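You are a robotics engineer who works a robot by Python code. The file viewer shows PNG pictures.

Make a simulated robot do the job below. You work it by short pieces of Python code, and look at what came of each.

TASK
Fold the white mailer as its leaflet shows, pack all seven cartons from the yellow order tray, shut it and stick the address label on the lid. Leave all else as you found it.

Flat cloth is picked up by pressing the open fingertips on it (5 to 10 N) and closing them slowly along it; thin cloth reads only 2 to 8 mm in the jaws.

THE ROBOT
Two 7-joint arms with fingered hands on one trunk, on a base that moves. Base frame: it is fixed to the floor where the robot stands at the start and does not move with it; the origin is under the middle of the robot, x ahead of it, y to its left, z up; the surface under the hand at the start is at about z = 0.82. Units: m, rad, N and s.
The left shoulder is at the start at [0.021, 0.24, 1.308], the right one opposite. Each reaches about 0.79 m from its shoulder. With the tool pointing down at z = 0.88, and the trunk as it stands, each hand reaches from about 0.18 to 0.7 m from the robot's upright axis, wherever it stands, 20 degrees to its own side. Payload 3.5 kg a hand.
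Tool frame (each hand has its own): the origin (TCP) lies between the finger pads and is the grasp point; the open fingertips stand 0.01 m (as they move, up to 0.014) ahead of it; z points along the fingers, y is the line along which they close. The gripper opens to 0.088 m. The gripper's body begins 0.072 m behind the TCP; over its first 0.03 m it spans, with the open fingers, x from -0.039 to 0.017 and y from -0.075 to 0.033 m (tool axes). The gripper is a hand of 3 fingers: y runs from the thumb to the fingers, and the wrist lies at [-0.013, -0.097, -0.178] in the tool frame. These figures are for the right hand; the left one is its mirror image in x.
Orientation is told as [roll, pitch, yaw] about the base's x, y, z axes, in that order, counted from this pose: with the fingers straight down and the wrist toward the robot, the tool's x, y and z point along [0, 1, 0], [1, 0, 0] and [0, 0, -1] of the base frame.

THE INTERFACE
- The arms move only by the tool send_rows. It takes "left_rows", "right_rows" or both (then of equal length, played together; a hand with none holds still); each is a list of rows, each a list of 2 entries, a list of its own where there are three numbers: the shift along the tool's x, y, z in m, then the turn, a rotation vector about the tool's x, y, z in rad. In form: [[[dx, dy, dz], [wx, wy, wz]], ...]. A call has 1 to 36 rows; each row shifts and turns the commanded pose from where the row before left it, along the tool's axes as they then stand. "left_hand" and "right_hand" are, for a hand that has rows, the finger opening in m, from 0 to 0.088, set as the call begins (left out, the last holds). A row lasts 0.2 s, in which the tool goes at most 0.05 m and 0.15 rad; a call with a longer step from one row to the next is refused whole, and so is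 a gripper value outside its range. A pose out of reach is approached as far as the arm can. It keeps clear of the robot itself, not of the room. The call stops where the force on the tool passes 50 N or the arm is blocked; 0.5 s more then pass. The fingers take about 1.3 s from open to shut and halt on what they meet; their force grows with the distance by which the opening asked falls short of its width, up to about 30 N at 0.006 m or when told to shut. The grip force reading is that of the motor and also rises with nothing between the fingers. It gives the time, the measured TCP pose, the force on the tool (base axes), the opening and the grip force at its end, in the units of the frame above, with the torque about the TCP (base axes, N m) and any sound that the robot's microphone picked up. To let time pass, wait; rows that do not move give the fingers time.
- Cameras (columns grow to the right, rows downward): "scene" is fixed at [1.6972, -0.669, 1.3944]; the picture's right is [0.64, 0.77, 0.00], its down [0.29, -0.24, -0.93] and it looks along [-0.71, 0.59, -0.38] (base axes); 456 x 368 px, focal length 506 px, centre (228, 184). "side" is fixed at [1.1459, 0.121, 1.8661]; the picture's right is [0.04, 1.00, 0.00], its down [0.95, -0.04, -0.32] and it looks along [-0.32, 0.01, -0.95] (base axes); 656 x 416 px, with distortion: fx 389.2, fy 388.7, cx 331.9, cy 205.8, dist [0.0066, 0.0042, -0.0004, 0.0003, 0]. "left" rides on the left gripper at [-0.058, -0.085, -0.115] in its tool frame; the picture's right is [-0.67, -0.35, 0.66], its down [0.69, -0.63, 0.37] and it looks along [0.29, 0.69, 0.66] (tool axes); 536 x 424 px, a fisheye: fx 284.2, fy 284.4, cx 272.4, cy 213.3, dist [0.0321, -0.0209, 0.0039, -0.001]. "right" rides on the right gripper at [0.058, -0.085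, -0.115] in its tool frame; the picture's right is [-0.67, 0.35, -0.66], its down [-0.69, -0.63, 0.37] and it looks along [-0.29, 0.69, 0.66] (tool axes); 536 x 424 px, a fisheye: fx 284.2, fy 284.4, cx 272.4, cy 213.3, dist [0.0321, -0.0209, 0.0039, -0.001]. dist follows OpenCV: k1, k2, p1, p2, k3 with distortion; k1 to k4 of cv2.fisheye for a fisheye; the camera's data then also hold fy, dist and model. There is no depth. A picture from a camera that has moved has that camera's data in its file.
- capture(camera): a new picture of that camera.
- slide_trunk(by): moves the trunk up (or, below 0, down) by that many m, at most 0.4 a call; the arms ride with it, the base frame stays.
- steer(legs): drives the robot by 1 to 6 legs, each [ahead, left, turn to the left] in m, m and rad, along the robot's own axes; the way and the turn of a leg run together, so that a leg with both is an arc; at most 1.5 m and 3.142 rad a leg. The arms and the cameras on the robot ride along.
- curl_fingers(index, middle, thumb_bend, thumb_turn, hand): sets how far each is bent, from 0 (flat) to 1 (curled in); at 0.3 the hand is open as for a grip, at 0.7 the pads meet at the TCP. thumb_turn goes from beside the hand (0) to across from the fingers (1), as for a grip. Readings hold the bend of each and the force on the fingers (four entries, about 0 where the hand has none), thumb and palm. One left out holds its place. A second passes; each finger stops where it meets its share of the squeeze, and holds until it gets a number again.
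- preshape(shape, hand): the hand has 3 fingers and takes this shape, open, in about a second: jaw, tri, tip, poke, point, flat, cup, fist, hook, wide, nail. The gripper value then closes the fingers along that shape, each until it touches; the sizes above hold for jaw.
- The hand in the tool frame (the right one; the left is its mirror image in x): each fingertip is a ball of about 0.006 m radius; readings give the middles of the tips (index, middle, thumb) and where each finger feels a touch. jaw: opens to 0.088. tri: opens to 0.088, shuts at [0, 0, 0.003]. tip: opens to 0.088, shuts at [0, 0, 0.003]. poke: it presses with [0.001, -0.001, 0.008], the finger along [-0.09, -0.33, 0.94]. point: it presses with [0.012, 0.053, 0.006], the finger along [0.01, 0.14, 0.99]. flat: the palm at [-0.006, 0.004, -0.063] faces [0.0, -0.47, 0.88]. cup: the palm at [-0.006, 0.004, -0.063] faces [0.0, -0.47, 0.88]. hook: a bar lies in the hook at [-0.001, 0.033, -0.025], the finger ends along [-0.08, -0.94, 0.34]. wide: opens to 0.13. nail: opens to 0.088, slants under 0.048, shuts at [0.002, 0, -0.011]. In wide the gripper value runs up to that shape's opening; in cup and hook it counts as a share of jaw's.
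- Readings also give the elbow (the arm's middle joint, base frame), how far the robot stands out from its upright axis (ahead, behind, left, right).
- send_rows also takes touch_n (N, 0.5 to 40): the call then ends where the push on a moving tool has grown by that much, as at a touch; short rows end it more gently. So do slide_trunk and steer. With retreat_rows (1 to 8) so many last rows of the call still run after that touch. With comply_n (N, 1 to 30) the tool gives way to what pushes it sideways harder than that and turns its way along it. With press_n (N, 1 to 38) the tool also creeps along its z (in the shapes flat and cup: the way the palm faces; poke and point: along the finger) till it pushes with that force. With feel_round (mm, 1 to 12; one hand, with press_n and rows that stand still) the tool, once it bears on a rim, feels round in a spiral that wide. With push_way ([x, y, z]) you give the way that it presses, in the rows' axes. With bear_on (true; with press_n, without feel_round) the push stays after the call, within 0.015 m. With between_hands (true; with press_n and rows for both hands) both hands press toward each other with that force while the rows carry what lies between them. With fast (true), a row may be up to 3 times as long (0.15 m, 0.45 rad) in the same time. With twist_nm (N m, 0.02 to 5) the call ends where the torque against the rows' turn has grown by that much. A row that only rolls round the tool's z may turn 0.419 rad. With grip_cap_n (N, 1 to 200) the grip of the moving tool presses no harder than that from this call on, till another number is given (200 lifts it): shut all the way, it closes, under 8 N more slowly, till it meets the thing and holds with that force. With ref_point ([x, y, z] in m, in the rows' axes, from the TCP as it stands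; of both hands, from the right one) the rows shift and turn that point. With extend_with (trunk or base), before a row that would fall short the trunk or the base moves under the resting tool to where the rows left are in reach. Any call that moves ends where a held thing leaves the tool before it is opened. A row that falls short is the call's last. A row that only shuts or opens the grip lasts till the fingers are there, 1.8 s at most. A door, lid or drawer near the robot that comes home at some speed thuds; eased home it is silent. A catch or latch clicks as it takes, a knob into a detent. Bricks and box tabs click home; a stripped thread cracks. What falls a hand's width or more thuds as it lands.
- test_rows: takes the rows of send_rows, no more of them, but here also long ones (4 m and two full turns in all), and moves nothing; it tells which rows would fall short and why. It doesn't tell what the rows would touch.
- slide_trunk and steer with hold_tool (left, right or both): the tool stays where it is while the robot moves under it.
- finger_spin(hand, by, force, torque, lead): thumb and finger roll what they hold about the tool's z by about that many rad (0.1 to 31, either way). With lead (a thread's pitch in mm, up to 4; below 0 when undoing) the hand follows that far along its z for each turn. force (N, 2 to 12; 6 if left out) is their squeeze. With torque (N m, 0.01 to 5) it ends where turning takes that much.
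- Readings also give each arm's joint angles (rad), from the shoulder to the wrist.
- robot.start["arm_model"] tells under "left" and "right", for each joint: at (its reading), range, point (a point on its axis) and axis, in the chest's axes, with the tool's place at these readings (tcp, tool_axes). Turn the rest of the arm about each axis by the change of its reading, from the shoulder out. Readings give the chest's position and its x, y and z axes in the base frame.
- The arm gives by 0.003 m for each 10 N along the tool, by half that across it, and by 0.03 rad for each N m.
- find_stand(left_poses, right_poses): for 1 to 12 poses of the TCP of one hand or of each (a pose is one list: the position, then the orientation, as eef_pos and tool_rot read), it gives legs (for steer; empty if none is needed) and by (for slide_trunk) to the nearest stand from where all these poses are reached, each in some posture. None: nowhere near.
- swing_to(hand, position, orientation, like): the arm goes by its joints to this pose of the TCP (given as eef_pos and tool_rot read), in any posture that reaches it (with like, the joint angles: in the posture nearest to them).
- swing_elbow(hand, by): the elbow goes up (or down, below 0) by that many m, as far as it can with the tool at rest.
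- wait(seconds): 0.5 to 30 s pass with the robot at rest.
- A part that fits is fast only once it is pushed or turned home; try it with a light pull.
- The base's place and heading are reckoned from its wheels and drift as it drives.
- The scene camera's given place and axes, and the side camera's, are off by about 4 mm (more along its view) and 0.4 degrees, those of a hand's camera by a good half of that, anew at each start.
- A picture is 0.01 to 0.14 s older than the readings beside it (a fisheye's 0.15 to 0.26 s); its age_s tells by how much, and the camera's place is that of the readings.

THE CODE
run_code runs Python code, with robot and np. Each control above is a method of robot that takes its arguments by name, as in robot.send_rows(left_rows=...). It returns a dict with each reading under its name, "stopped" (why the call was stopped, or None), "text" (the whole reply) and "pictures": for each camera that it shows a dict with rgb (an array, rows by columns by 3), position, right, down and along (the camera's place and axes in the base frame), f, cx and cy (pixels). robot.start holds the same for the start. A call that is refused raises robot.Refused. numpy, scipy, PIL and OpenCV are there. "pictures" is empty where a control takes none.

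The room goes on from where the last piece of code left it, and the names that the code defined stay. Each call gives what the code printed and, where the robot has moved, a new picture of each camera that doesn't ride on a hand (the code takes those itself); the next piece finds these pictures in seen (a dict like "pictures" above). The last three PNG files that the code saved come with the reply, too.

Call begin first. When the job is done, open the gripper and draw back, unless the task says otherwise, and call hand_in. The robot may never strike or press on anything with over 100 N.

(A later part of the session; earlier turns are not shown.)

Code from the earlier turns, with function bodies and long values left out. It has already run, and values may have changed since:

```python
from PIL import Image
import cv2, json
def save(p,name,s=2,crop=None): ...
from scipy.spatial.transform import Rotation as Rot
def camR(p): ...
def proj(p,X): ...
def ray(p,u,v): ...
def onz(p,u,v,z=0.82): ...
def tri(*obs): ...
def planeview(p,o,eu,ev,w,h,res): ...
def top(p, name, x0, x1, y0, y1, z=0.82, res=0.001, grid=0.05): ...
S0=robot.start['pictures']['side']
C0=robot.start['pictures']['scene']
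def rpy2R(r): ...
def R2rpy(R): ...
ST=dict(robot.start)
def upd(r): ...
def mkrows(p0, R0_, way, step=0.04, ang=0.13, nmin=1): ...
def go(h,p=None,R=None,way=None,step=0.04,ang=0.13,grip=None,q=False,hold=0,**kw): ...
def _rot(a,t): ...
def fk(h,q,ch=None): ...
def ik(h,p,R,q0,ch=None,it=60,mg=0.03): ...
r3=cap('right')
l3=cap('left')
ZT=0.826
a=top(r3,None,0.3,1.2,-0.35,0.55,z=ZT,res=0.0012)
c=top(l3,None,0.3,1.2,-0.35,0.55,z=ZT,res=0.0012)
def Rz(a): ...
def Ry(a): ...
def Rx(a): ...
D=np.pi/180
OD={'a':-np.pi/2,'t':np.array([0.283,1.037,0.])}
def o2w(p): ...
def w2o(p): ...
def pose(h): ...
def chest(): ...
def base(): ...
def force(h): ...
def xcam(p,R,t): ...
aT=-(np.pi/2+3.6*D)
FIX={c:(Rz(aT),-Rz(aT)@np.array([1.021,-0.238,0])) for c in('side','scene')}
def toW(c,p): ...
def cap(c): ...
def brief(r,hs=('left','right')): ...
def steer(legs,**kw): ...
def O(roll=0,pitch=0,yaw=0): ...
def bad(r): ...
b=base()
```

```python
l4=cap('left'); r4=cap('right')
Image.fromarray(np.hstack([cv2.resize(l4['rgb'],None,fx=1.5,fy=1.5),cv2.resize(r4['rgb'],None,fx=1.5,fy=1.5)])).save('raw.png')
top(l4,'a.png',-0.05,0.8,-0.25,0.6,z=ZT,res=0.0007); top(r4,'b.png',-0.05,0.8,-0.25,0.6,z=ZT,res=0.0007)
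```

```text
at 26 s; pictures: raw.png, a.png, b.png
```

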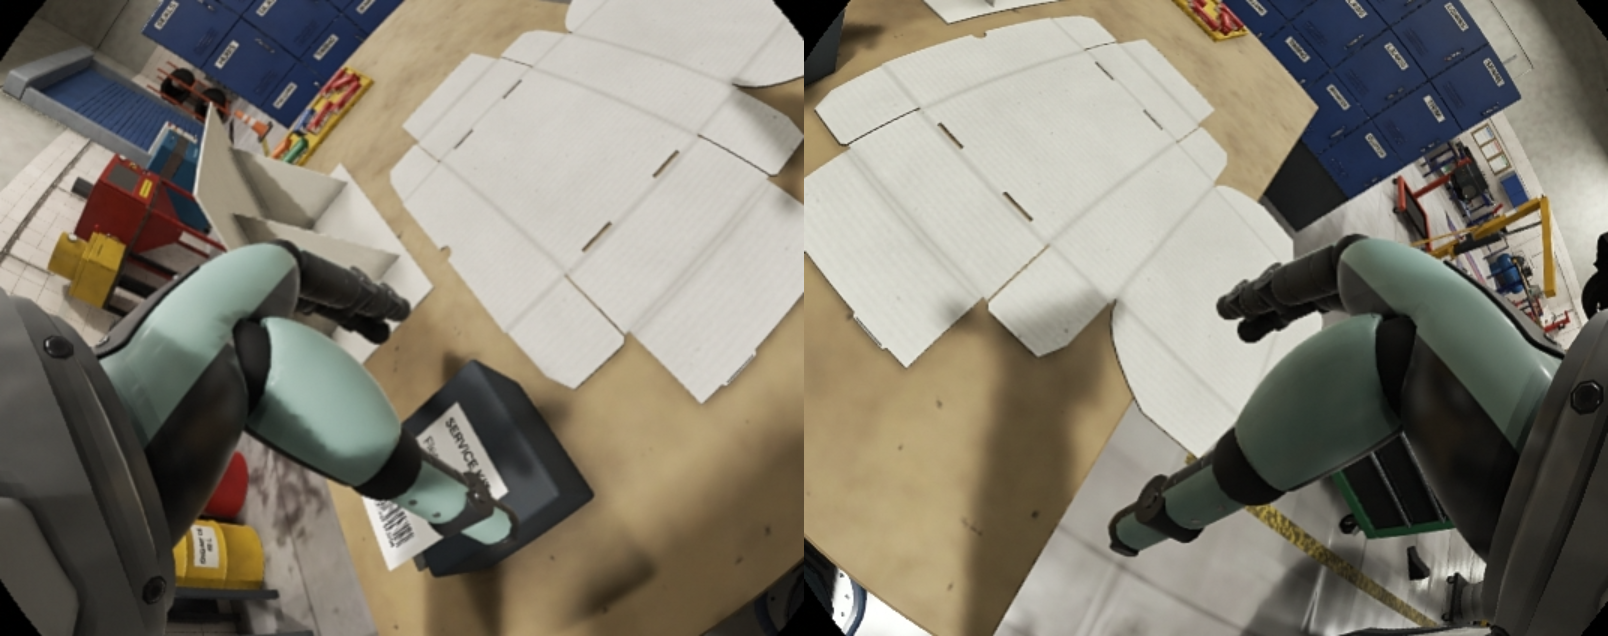

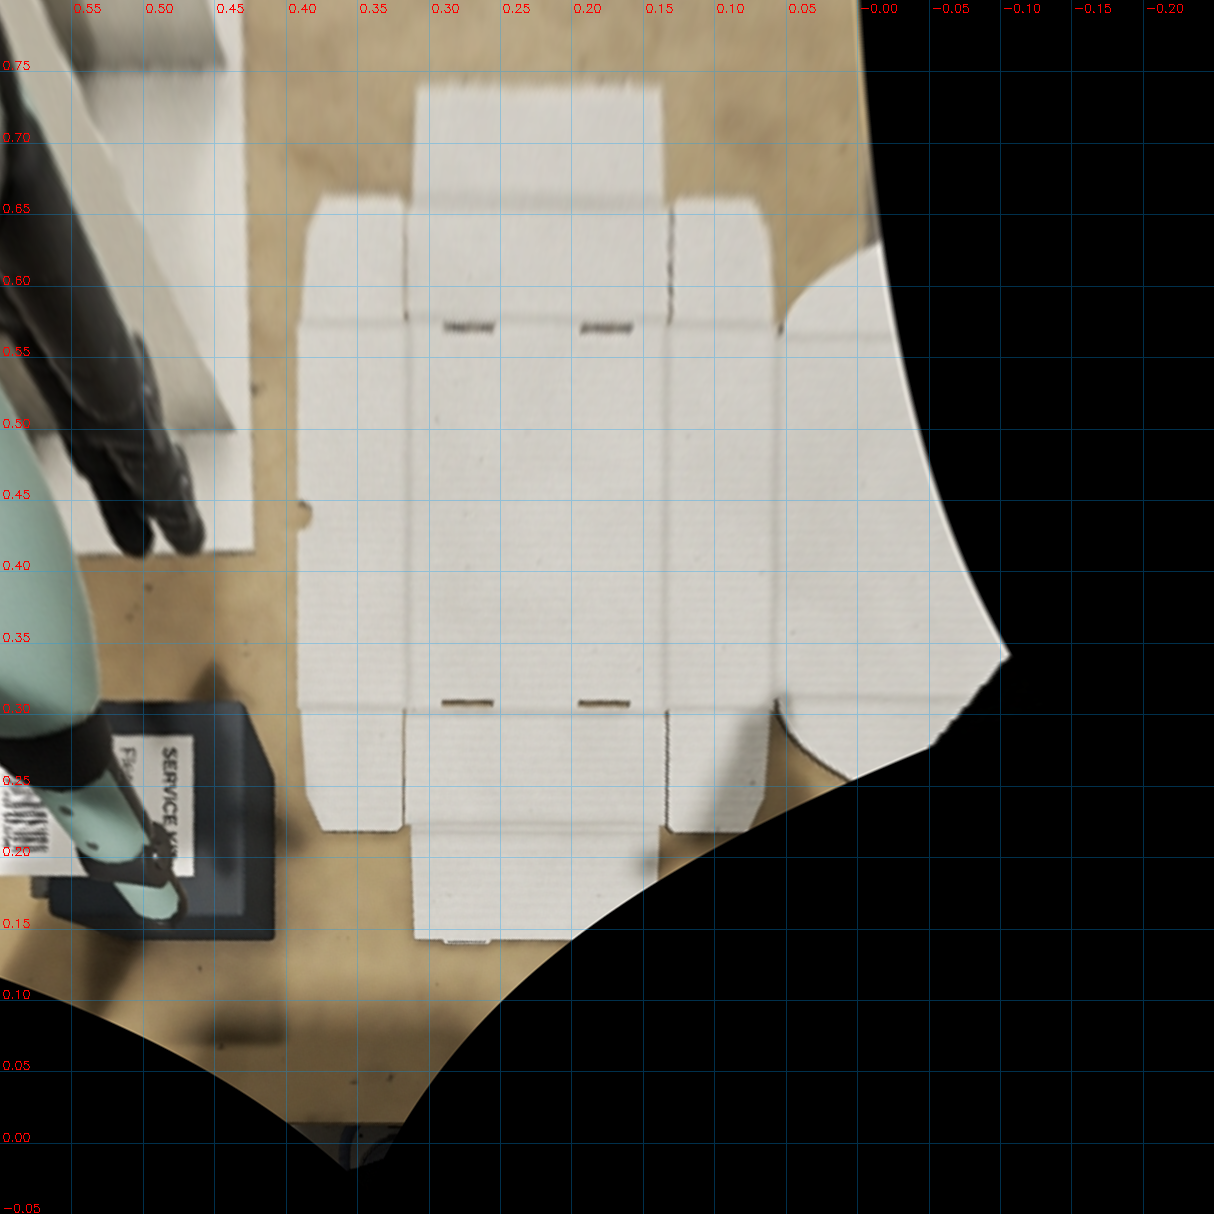

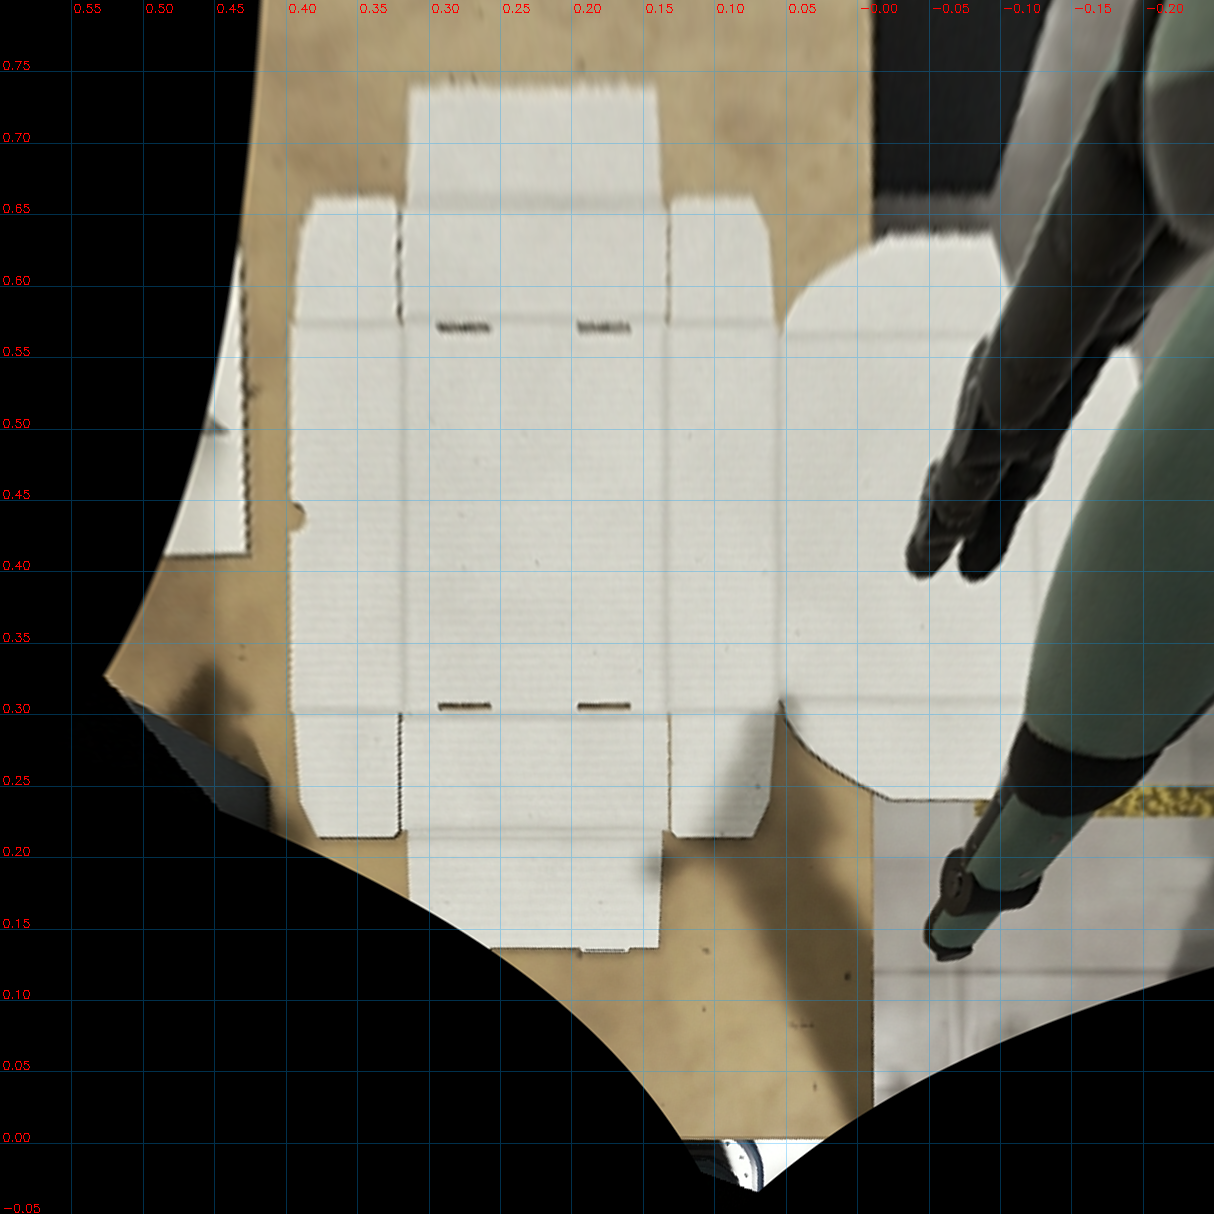

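```python
def tips(h):
    p,R=pose(h); return np.array([p+R@np.array(t) for t in ST[h+'_fingertips']])
def wait(s=0.5,q=True):
    r=upd(robot.wait(seconds=s))
    if not q: brief(r)
    return r
def touch(h,d,n=2,step=0.002,q=False,**kw):
    p,R=pose(h); return go(h,p+np.array(d),R,step=step,touch_n=n,q=q,**kw)
go('right',[0.12,0.08,0.86],O(),grip=0.0)
go('right',[0.12,0.08,0.845],O())
r=touch('right',[0,0,-0.025]); wait(); print(force('right'),tips('right'))
go('right',[0.12,0.08,0.86],O(),q=True)
go('right',way=[([0.32,0.18,0.87],O()),([0.335,0.2,0.845],O())],q=True)
r=touch('right',[0,0,-0.025]); wait(); print(force('right'),tips('right'))
r5=cap('right'); save(r5,'r.png')
go('right',[0.335,0.2,0.87],O())
```

```text
t=28.0 stop=None
 r p=[0.1185, 0.0803, 0.8614] rpy=[0.0, 0.1, -0.2] F=[-0.5, 0.9, -0.4] w=0.0270 g=0.1 ff=[0.1, 0.1, 0.0, 0.1, 0.1, 0.0] q=[0.15, 0.28, -0.53, 1.79, 0.35, -1.44, 1.07]
t=28.8 stop=None
 r p=[0.1201, 0.0804, 0.8456] rpy=[-0.0, 0.2, 0.5] F=[0.2, -0.1, 0.0] w=0.0042 g=0.1 ff=[0.0, 0.1, 0.1, 0.1, 0.0, 0.1] q=[0.16, 0.29, -0.55, 1.73, 0.33, -1.38, 1.06]
t=31.5 stop=stopped in row 11 (right hand): the force on the tool changed by as much as was asked; the commanded pose now lies on the row's line, as far along as the tool got
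 r p=[0.1206, 0.0795, 0.8287] rpy=[-0.1, 0.2, 0.3] F=[-0.2, -0.2, 2.0] w=0.0002 g=29.7 ff=[0.0, 0.1, 0.1, 0.0, 0.0, 0.0] q=[0.16, 0.29, -0.56, 1.67, 0.29, -1.31, 1.06]
  | stopped in row 11 (right hand): the force on the tool changed by as much as was asked; the commanded pose now lies on the row's line, as far along as the tool got
[-0.2 -0.6  1.9] [[0.11836365 0.08478402 0.82649822]
 [0.12014583 0.06909332 0.82662282]
 [0.1235122  0.07731553 0.8288928 ]]
t=35.8 stop=None
 r p=[0.3206, 0.1812, 0.8635] rpy=[-0.2, -0.1, -0.1] F=[-1.1, 0.4, 0.0] w=0.0002 g=29.7 ff=[0.0, 0.0, 0.0, 0.1, 0.0, 0.1] q=[1.1, -0.06, -0.86, 0.26, 0.59, -0.74, 1.0]
  | right hand out of reach, approached as far as the arm can: row 3 (row 3: the arm is stretched; short by 0.003 m and 0.0 rad)
[-0.4  0.7  1.1] [[0.3170231  0.18377714 0.8619234 ]
 [0.31869313 0.16807644 0.86222198]
 [0.32229467 0.1776017  0.86482935]]
t=36.8 stop=None
 r p=[0.3209, 0.1805, 0.865] rpy=[-0.4, -0.6, -0.1] F=[-0.3, -0.3, 0.3] w=0.0002 g=30.4 ff=[0.0, 0.0, 0.0, 0.0, 0.1, 0.0] q=[1.11, -0.07, -0.85, 0.22, 0.57, -0.72, 0.98]
  | right hand out of reach, approached as far as the arm can: row 1 (row 1: the arm is stretched; short by 0.027 m and 0.017 rad)
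at 37 s; pictures: scene, side, r.png
```

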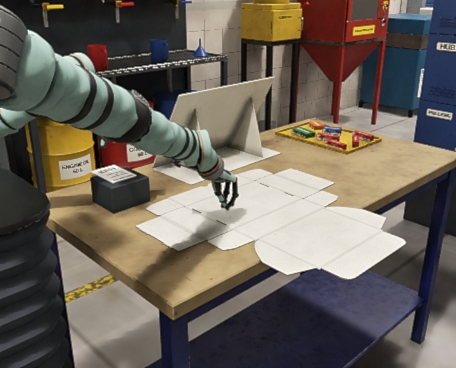

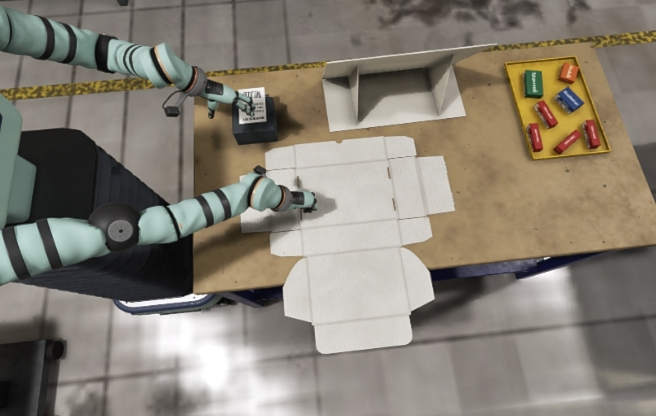

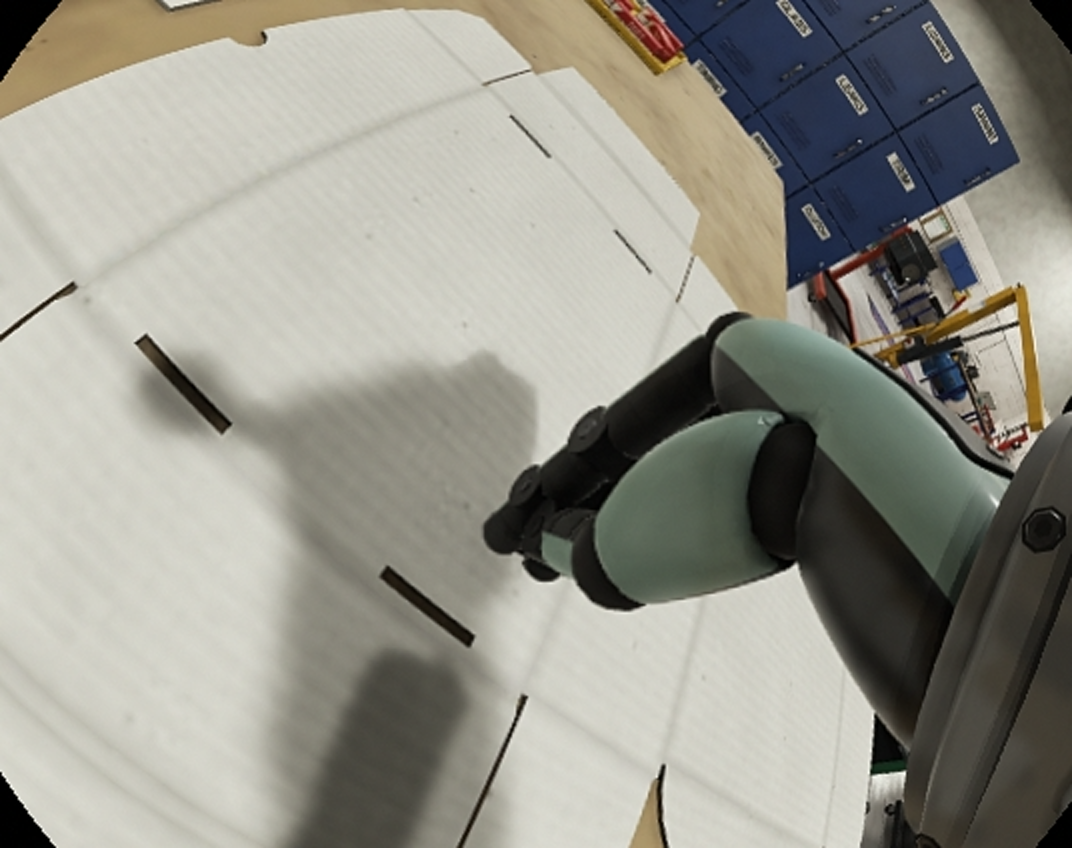

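```python
go('right',[0.22,0.08,0.93],O(),grip=0.02)
go('left',[0.24,0.36,1.0],O())
def trunk(by,**kw):
    r=upd(robot.slide_trunk(by=by,**kw)); brief(r); print('chest',np.round(chest()[0],3),np.round(chest()[1][:,0],3),r['trunk travel left (down, up)'],r['stands out'],'elbows',o2w(r['left_elbow']),o2w(r['right_elbow'])); return r
r=trunk(-0.12,hold_tool='both')
```

```text
t=39.0 stop=None
 r p=[0.2182, 0.0777, 0.931] rpy=[-0.1, 0.3, -0.1] F=[0.9, -0.3, -0.9] w=0.0187 g=0.1 ff=[0.1, 0.1, 0.0, 0.0, 0.1, 0.0] q=[0.57, 0.45, -0.65, 1.6, 0.69, -1.52, 1.25]
t=40.2 stop=None
 l p=[0.2372, 0.3604, 1.0002] rpy=[-0.0, 0.1, -0.0] F=[0.3, -0.8, -0.6] w=0.0879 g=0.1 ff=[0.1, 0.0, 0.0, 0.0, 0.0, 0.1] q=[0.62, 0.37, -0.45, 1.66, 0.79, -1.76, 1.18]
t=42.6 stop=None
 l p=[0.2373, 0.3604, 1.0005] rpy=[0.0, -0.1, -0.0] F=[-0.5, -1.0, 0.0] w=0.0879 g=0.0 ff=[0.0, 0.1, 0.0, 0.0, 0.0, 0.1] q=[0.82, 0.32, -0.25, 1.89, 1.15, -2.37, 1.43]
 r p=[0.2189, 0.0774, 0.9318] rpy=[-0.1, 0.2, -0.1] F=[0.8, 0.2, 0.3] w=0.0187 g=0.0 ff=[0.0, 0.0, 0.1, 0.1, 0.1, 0.0] q=[0.71, 0.47, -0.45, 1.92, 1.03, -2.08, 1.44]
chest [-0.298  0.218  1.186] [ 0.995 -0.002 -0.102] [-0.26, 0.194] [0.602, 0.254, 0.358, 0.408] elbows [-0.0259  0.5108  0.9882] [-0.0527 -0.1174  0.9754]
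at 43 s; pictures: scene, side
```

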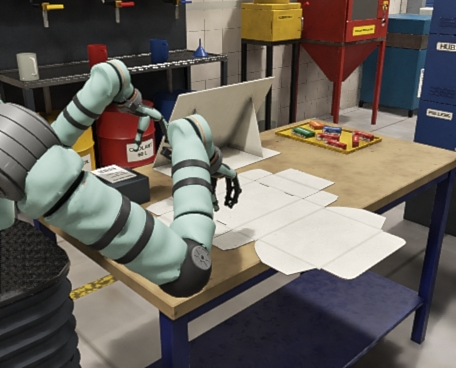

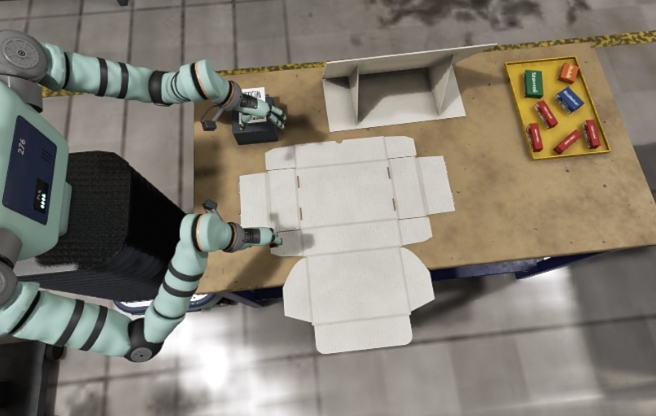

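```python
go('right',way=[([0.34,0.2,0.87],O()),([0.34,0.2,0.842],O())],grip=0.01)
r=touch('right',[0,0,-0.025],step=0.001); wait(); print(force('right'),tips('right'))
go('right',way=[([0.34,0.2,0.86],O()),([0.10,0.08,0.86],O()),([0.10,0.08,0.84],O())])
r=touch('right',[0,0,-0.025],step=0.001); wait(); print(force('right'),tips('right'))
CAL=[]
def calshot(h):
    wait(0.5); p=cap(h); CAL.append((h,p,pose(h)))
for P,o in [([0.15,0.08,0.93],(0,0,0)),([0.25,0.08,0.96],(0,0,25)),([0.33,0.12,0.89],(0,-10,-15)),([0.25,0.02,1.02],(10,-20,0)),([0.36,0.1,0.94],(-15,0,30)),([0.2,0.03,0.97],(0,0,0))]:
    r=go('right',P,O(*o),q=True); 
    if bad(r): brief(r)
    calshot('right')
for P,o in [([0.25,0.34,0.97],(0,0,0)),([0.25,0.36,0.99],(0,0,-25)),([0.33,0.30,0.9],(0,-10,15)),([0.25,0.38,1.03],(-10,-20,0)),([0.34,0.3,0.95],(15,0,-30)),([0.12,0.32,0.96],(0,0,0))]:
    r=go('left',P,O(*o),q=True); 
    if bad(r): brief(r)
    calshot('left')
ims=[top(p,None,-0.02,0.78,-0.22,0.5,z=0.8235,res=0.002,grid=0.1) for h,p,_ in CAL]
Image.fromarray(np.vstack([np.hstack(ims[i*4:i*4+4]) for i in range(3)])).save('a.png')
```

```text
t=44.3 stop=None
 r p=[0.3368, 0.2013, 0.8423] rpy=[-0.1, 0.1, 0.2] F=[0.2, 0.7, -0.4] w=0.0106 g=0.1 ff=[0.1, 0.0, 0.0, 0.0, 0.1, 0.1] q=[1.08, 0.13, -0.69, 0.94, 0.65, -1.35, 1.2]
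t=46.8 stop=stopped in row 10 (right hand): the force on the tool changed by as much as was asked; the commanded pose now lies on the row's line, as far along as the tool got
 r p=[0.3387, 0.2021, 0.8331] rpy=[-0.1, 0.0, 0.2] F=[-0.0, 0.1, 0.1] w=0.0106 g=0.0 ff=[0.0, 0.0, 0.1, 0.0, 0.0, 0.0] q=[1.08, 0.12, -0.7, 0.9, 0.63, -1.32, 1.19]
  | stopped in row 10 (right hand): the force on the tool changed by as much as was asked; the commanded pose now lies on the row's line, as far along as the tool got
[ 0.1 -0.2 -0.3] [[0.35018393 0.20713311 0.829395  ]
 [0.35002783 0.19343265 0.8295087 ]
 [0.32789974 0.2021636  0.8312999 ]]
t=49.6 stop=None
 r p=[0.0993, 0.079, 0.8395] rpy=[-0.1, 0.0, 0.2] F=[0.3, 0.7, -1.2] w=0.0106 g=0.1 ff=[0.0, 0.1, 0.0, 0.0, 0.1, 0.1] q=[0.32, 0.5, -0.62, 2.21, 0.7, -1.94, 1.47]
t=52.5 stop=stopped in row 12 (right hand): the force on the tool changed by as much as was asked; the commanded pose now lies on the row's line, as far along as the tool got
 r p=[0.1003, 0.0802, 0.8294] rpy=[-0.1, 0.0, 0.2] F=[0.5, -0.2, 2.3] w=0.0106 g=0.1 ff=[1.7, 0.1, 0.0, 0.0, 0.0, 0.0] q=[0.31, 0.51, -0.64, 2.18, 0.67, -1.89, 1.46]
  | stopped in row 12 (right hand): the force on the tool changed by as much as was asked; the commanded pose now lies on the row's line, as far along as the tool got
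[ 0.4 -0.7  1.8] [[0.11028423 0.08374027 0.8263049 ]
 [0.1103278  0.07013985 0.8267913 ]
 [0.08799685 0.07976635 0.828801  ]]
at 77 s; pictures: scene, side, a.png
```

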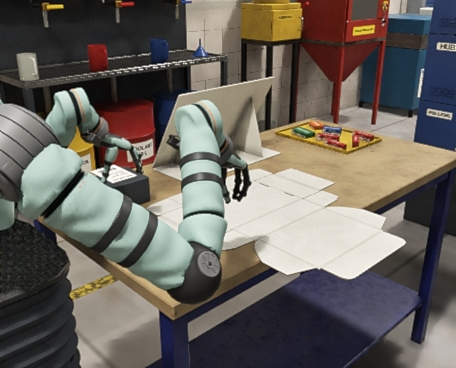

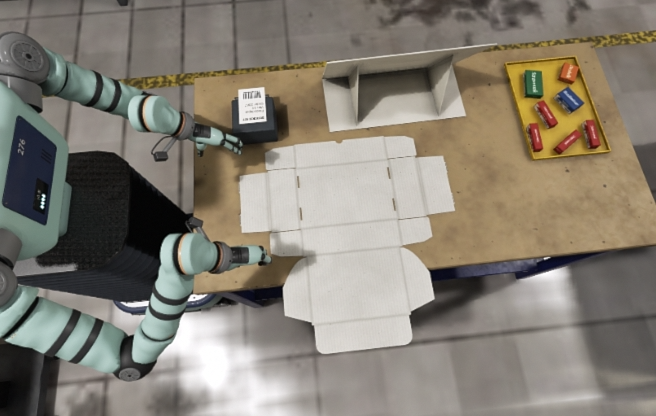

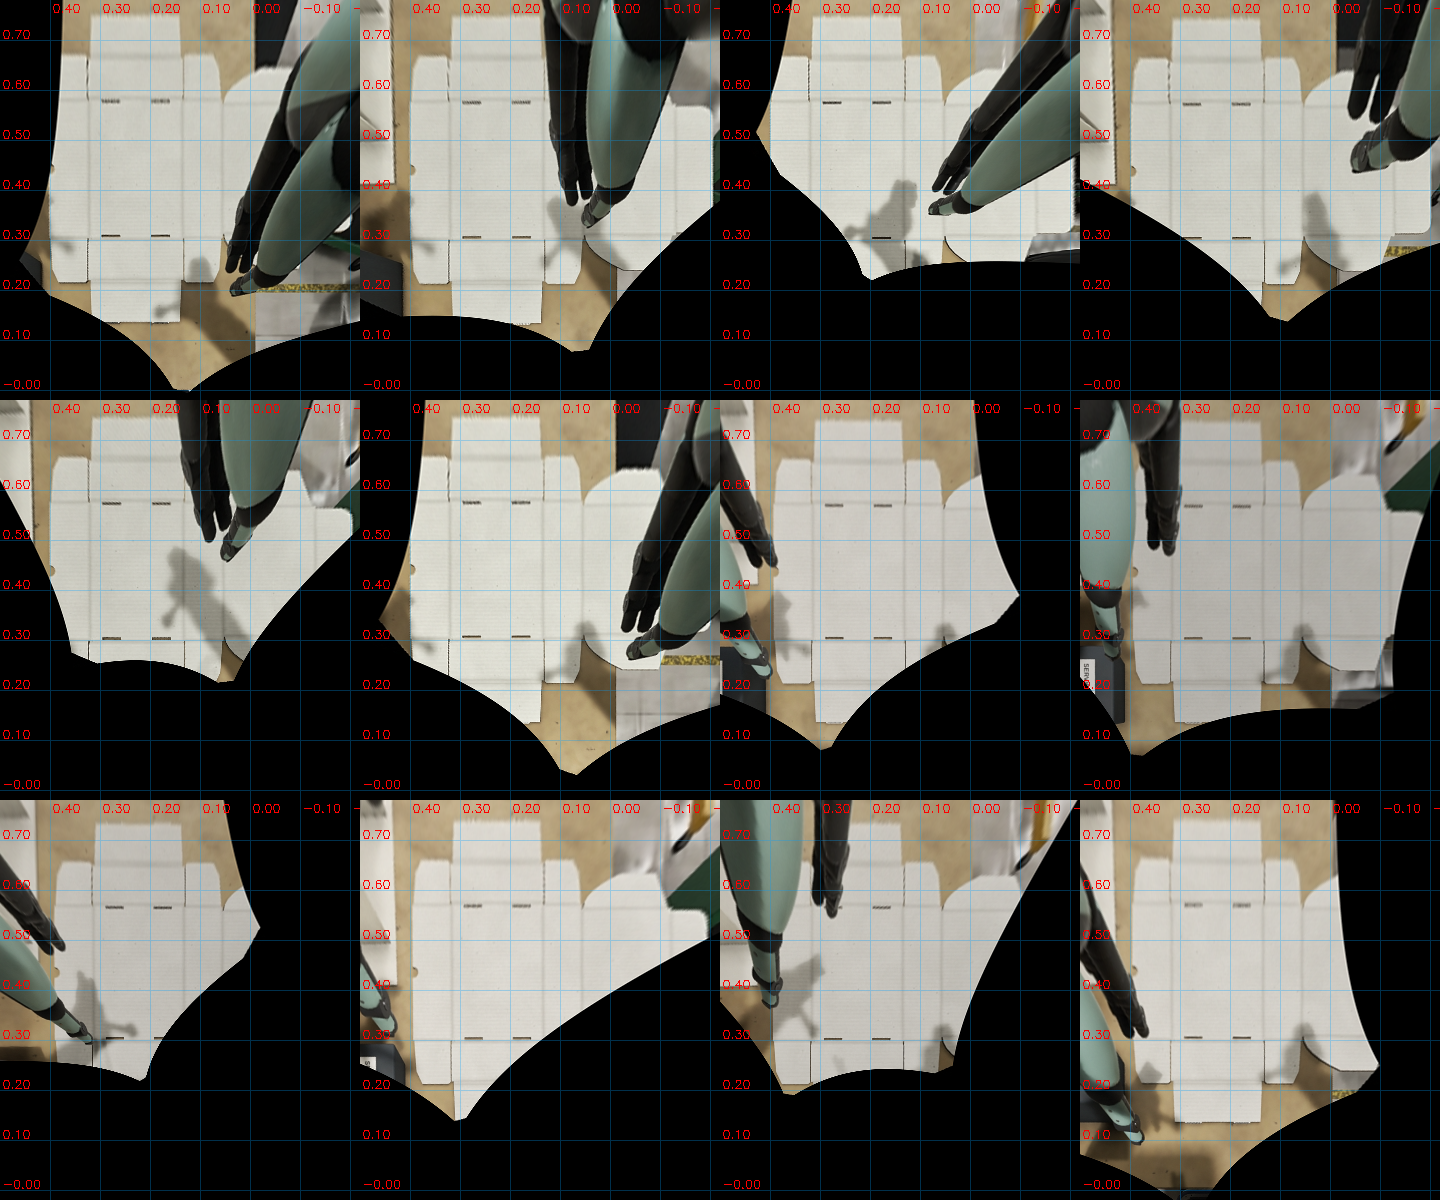

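```python
from scipy.optimize import least_squares
ZT=0.8203; ZB=0.8233
FE=[(0.306,0.275),(0.306,0.178),(0.570,0.275),(0.570,0.178),(0.215,0.378),(0.215,0.075),(0.137,0.313),(0.137,0.140),(0.439,0.39),(0.306,0.054),(0.57,0.054),(0.663,0.378),(0.663,0.073),(0.216,0.317),(0.216,0.134),(0.74,0.313),(0.74,0.14),(0.24,-0.02)]
def patch(p,c,hw,res=0.0005,z=ZB):
    im=planeview(p,[c[0]+hw,c[1]+hw,z],[0,-1,0],[-1,0,0],2*hw+1e-6,2*hw+1e-6,res)
    return cv2.GaussianBlur(im[...,2].astype(np.float32),(0,0),2.0), im
views=[(h,p) for h,p,_ in CAL]+[('side',toW('side',S0)),('scene',toW('scene',C0))]
OBS=[]
for j,c in enumerate(FE):
    cand=[]
    for i,(h,p) in enumerate(views):
        g,im=patch(p,c,0.04)
        if (im.max(-1)<8).mean()>0.12: continue
        d=np.array([c[0],c[1],ZB])-p['position']; q=-d[2]/np.linalg.norm(d)**2
        cand.append((q,i,g,(im[30:-30,30:-30].max(-1)<70).mean()))
    cand.sort(key=lambda t:-t[0])
    best=None
    for ref in cand[:4]:
        T=ref[2][32:-32,32:-32]; out=[]
        for q,i,g,_ in cand:
            m=cv2.matchTemplate(g,T,cv2.TM_CCOEFF_NORMED); _,mx,_,(u,v)=cv2.minMaxLoc(m)
            if mx<0.85 or min(u,v)==0 or u>=m.shape[1]-1 or v>=m.shape[0]-1: continue
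            du=0.5*(m[v,u-1]-m[v,u+1])/(m[v,u-1]-2*mx+m[v,u+1]); dv=0.5*(m[v-1,u]-m[v+1,u])/(m[v-1,u]-2*mx+m[v+1,u])
            X=np.array([c[0]-(v+dv-32)*0.0005,c[1]-(u+du-32)*0.0005,ZB])
            out.append((i,j,proj(views[i][1],X)))
        if best is None or len(out)>len(best): best=out
    OBS+=best; print(j,len(best),end='; ')
def corr(p,x):
    R=camR(p); R2=Rot.from_rotvec(x[:3]).as_matrix()@R
    q=dict(p); q['right'],q['down'],q['along']=R2; q['position']=p['position']+R.T@x[3:6]; return q
names=['left','right','side','scene']
def resid(x,prior=True):
    P=x[24:].reshape(-1,2); vs=[corr(p,x[6*names.index(h):][:6]) for h,p in views]
    e=[proj(vs[i],[P[j,0],P[j,1],ZB])-uv for i,j,uv in OBS]
    e=np.concatenate(e)/0.5
    if not prior: return e*0.5
    sg=np.r_[[0.004]*3,[0.002]*3,[0.004]*3,[0.002]*3,[0.01]*3,[0.008]*3,[0.01]*3,[0.008]*3]
    return np.r_[e,x[:24]/sg]
x0=np.r_[np.zeros(24),np.array(FE).ravel()]
print('\nbefore',np.std(resid(x0,False)))
s=least_squares(resid,x0,loss='soft_l1',x_scale=0.003)
e=resid(s.x,False); print('after',np.std(e),np.median(np.abs(e)))
for k,n in enumerate(names): print(n,np.round(s.x[6*k:6*k+3]/D,2),np.round(s.x[6*k+3:6*k+6]*1000,1))
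for i in range(len(views)):
    ee=np.array([e[2*k:2*k+2] for k,o in enumerate(OBS) if o[0]==i]); print(i,views[i][0],len(ee),np.round(ee.mean(0),2),np.round(ee.std(0),2))
CC={n:s.x[6*k:6*k+6] for k,n in enumerate(names)}
```

```text
0 10; 1 12; 2 12; 3 13; 4 6; 5 4; 6 4; 7 3; 8 8; 9 5; 10 11; 11 8; 12 11; 13 7; 14 7; 15 10; 16 11; 17 3; 
before 2.382746468304416
after 0.4652920588500789 0.19904661437911386
left [-0.16 -0.62 -0.01] [-5.2  0.   2.2]
right [ 0.18 -0.02 -0.18] [-1.9  0.3  5.3]
side [ 0.2  -0.26 -0.3 ] [ 5.3  7.6 -0.8]
scene [ 0.25 -0.57  0.07] [3.9 2.1 0.4]
0 right 12 [0.4  0.39] [0.27 0.26]
1 right 12 [ 0.2  -0.39] [0.24 0.5 ]
2 right 8 [-0.21  0.07] [0.2 0.3]
3 right 11 [-0.04  0.14] [0.1  0.12]
4 right 7 [0.   0.11] [0.32 0.08]
5 right 11 [-0.45 -0.47] [0.3  0.54]
6 left 12 [-0.21  0.64] [0.24 0.41]
7 left 12 [-0.19 -0.15] [0.26 0.36]
8 left 8 [-0.19 -0.14] [0.13 0.16]
9 left 11 [ 0.28 -0.2 ] [0.26 0.54]
10 left 7 [-0.71 -0.44] [0.21 0.22]
11 left 17 [0.73 0.08] [0.55 0.35]
12 side 16 [0. 0.] [0.12 0.17]
13 scene 1 [0.03 0.02] [0. 0.]
at 77 s; pictures: none, as the robot has not moved
```

```python
def toW(c,p):
    q=xcam(p,*FIX[c]) if c in FIX else xcam(p,Rz(OD['a']),OD['t'])
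    return corr(q,CC[c])
V=[corr(p,CC[h]) for h,p in views]
top(V[1],'a.png',0.10,0.48,-0.02,0.44,z=ZB,res=0.0004,grid=0.02)
top(V[4],'b.png',0.22,0.78,-0.22,0.42,z=ZB,res=0.0005,grid=0.02)
a=top(V[12],None,0.1,0.78,-0.24,0.44,z=ZB,res=0.0009,grid=0.05); b=top(V[13],None,0.1,0.78,-0.24,0.44,z=ZB,res=0.0009,grid=0.05)
Image.fromarray(np.hstack([a,b])).save('c.png')
```

```text
at 77 s; pictures: a.png, b.png, c.png
```

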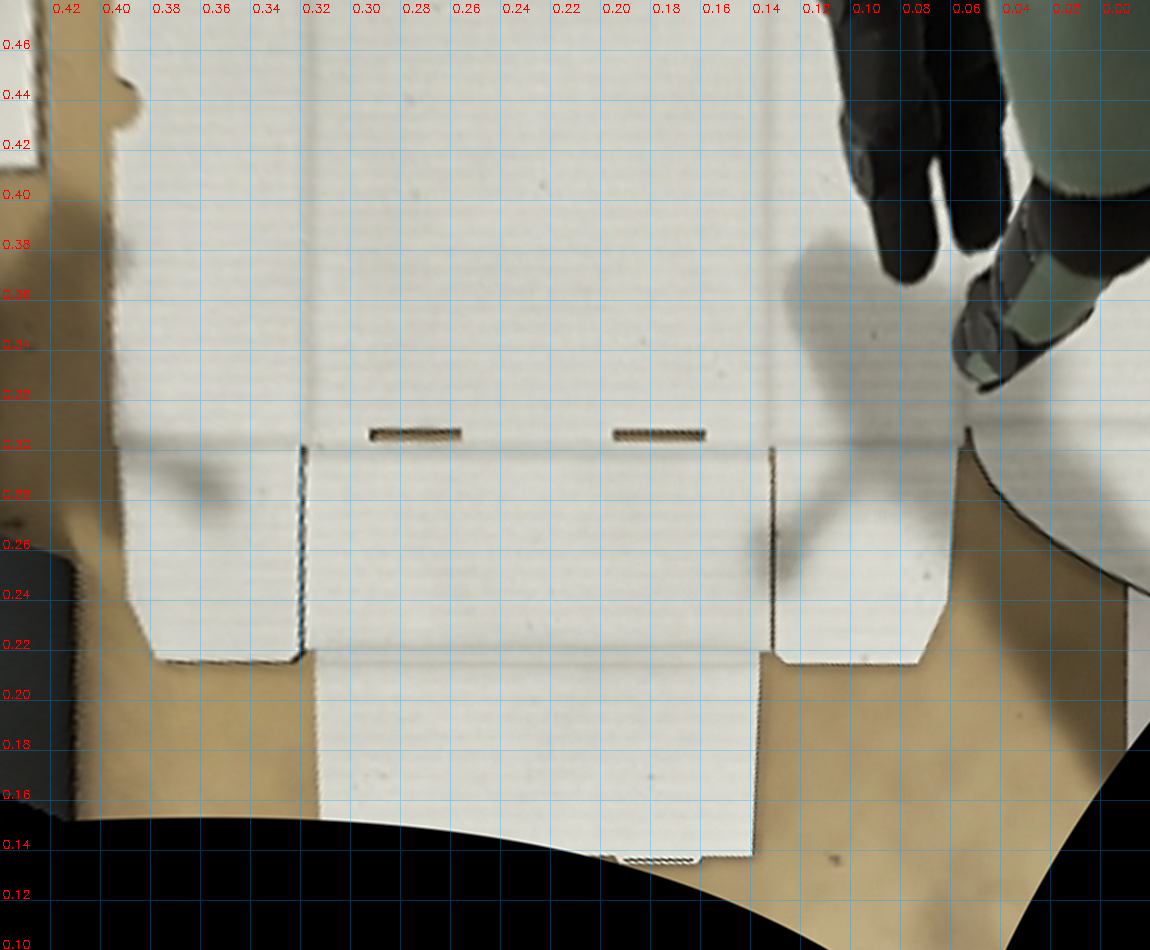

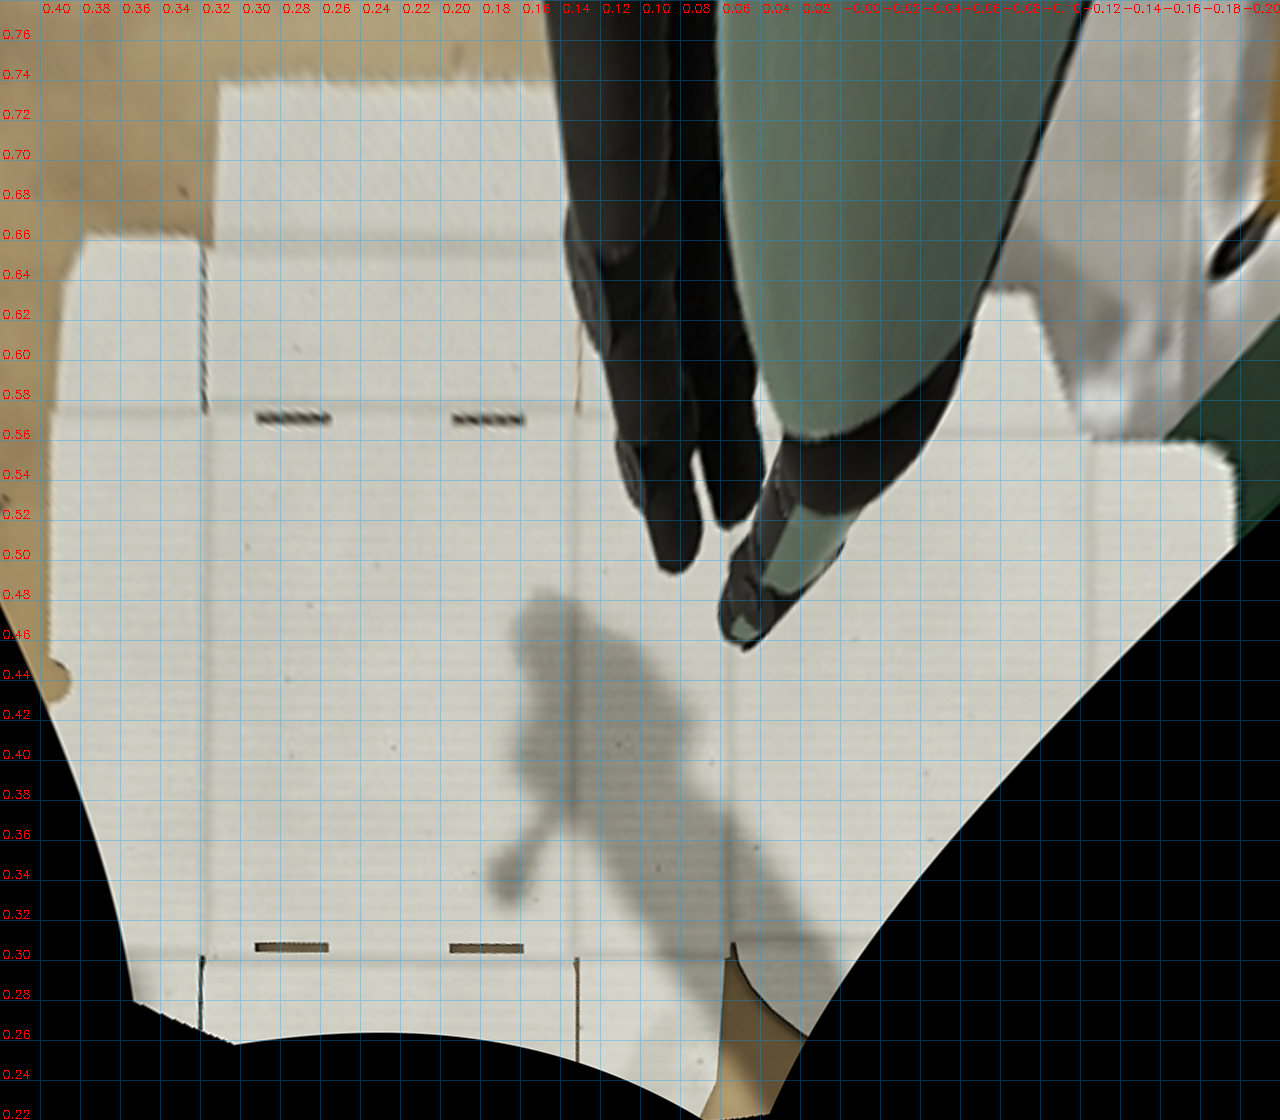

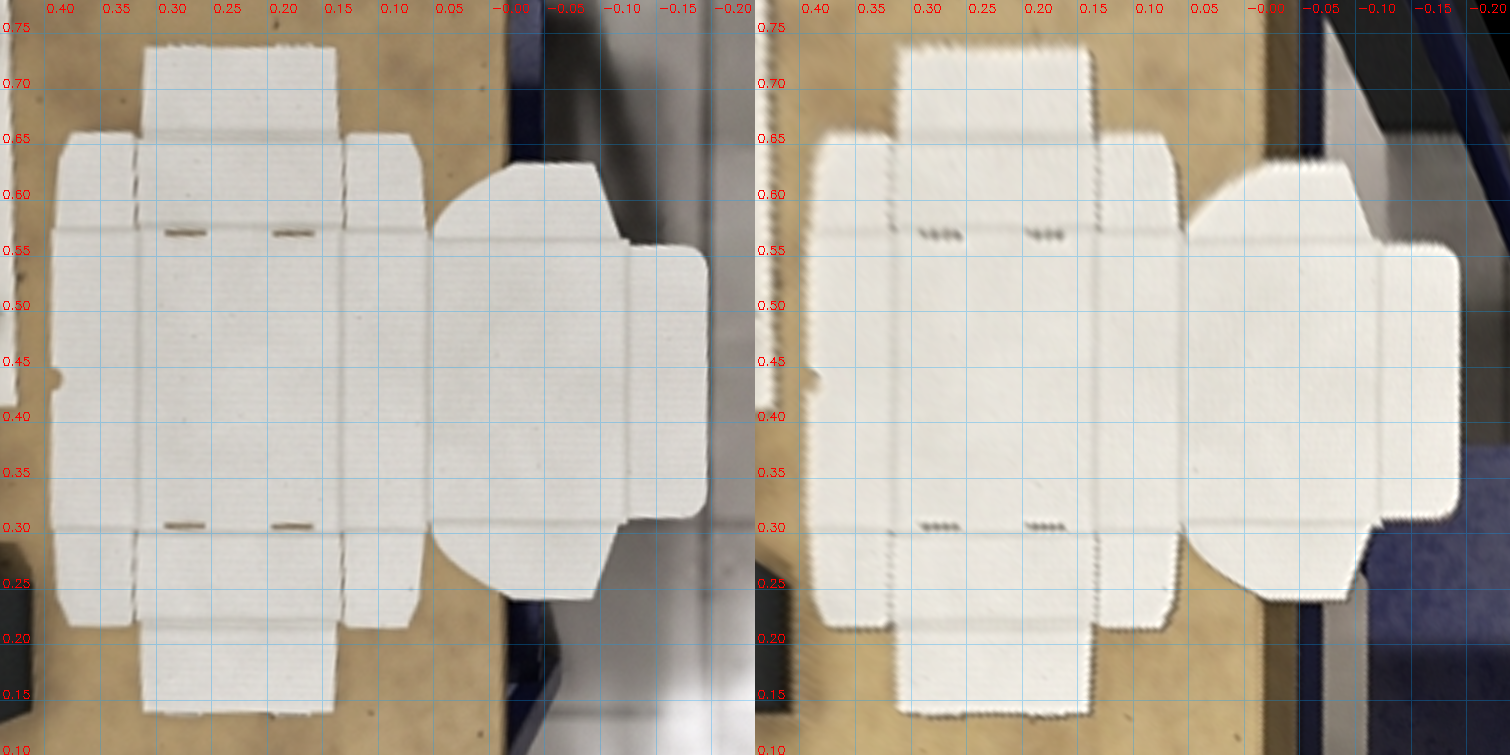

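```python
def shape(h,s):
    r=upd(robot.preshape(shape=s,hand=h)); return r
def grip(h,w,n=1,q=True,**kw):
    r=upd(robot.send_rows(**{h+'_rows':[[[0,0,0],[0,0,0]]]*n,h+'_hand':w},**kw))
    if not q: brief(r,(h,))
    return r
def curl(h,**kw):
    r=upd(robot.curl_fingers(hand=h,**kw)); return r
go('left',[0.17,0.30,0.93],O(0,0,-45))
go('right',[0.26,0.12,0.93],O(0,0,0))
def handview(p,h,res=0.0005):
    P,R=pose(h)
    im=planeview(p,P+R@np.array([0,0.11,-0.2]),R@np.array([0,-1,0]),R@np.array([0,0,1]),0.25,0.24,res).copy()
    for k in range(0,26,2):
        cv2.line(im,(int((k*0.01+0.01)/res),0),(int((k*0.01+0.01)/res),im.shape[0]),(255,0,0) if k==10 else (0,160,255),1)
        cv2.line(im,(0,int(k*0.01/res)),(im.shape[1],int(k*0.01/res)),(255,0,0) if k==20 else (0,160,255),1)
    return im
ims=[]
for s_,w in [('jaw',0.088),('jaw',0.01),('nail',0.04),('nail',0.008),('poke',None),('point',None)]:
    if ST['right_shape']!=s_: shape('right',s_)
    if w is not None: grip('right',w)
    wait(0.5)
    p=cap('left'); ims.append(handview(p,'right')); print(s_,w,ST['right_fingertips'],ST['right_bend'])
Image.fromarray(np.vstack([np.hstack(ims[:3]),np.hstack(ims[3:])])).save('a.png'); save(p,'l.png')
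```

```text
t=78.3 stop=None
 l p=[0.1728, 0.2991, 0.9301] rpy=[-0.6, -0.1, -44.9] F=[-0.7, -0.2, 0.2] w=0.0879 g=0.0 ff=[0.0, 0.1, 0.0, 0.0, 0.0, 0.0] q=[0.66, 0.46, -0.42, 1.96, 1.32, -1.84, 0.67]
t=79.4 stop=None
 r p=[0.2603, 0.1215, 0.9304] rpy=[-0.2, 0.1, 0.0] F=[0.6, 0.3, -0.7] w=0.0111 g=0.1 ff=[0.0, 0.1, 0.1, 0.1, 0.0, 0.0] q=[0.85, 0.37, -0.52, 1.7, 0.94, -1.98, 1.4]
jaw 0.088 [[0.0051, 0.0476, 0.0027], [-0.009, 0.0499, 0.0023], [0.0004, -0.0498, 0.001]] [0.31, 0.3, 0.34, 0.98]
jaw 0.01 [[0.0054, 0.0115, 0.004], [-0.0088, 0.0115, 0.0039], [0.0003, -0.0122, 0.0029]] [0.65, 0.65, 0.66, 1.0]
nail 0.04 [[0.0012, 0.0257, -0.0107], [-0.0079, -0.0032, -0.0392], [0.001, -0.0274, -0.0121]] [0.59, 0.93, 0.38, 1.0]
nail 0.008 [[0.0035, 0.01, -0.0097], [-0.0078, -0.0032, -0.04], [0.0019, -0.0108, -0.0113]] [0.74, 0.93, 0.5, 1.0]
poke None [[0.0024, 0.0011, 0.0029], [-0.0086, -0.0032, -0.0393], [0.0063, -0.0019, -0.0331]] [0.71, 0.93, 1.0, 1.0]
point None [[0.0111, 0.0493, 0.002], [-0.0083, -0.0059, -0.0488], [0.0153, 0.0265, -0.023]] [0.28, 1.0, 1.0, 0.87]
at 97 s; pictures: scene, side, a.png, l.png
```

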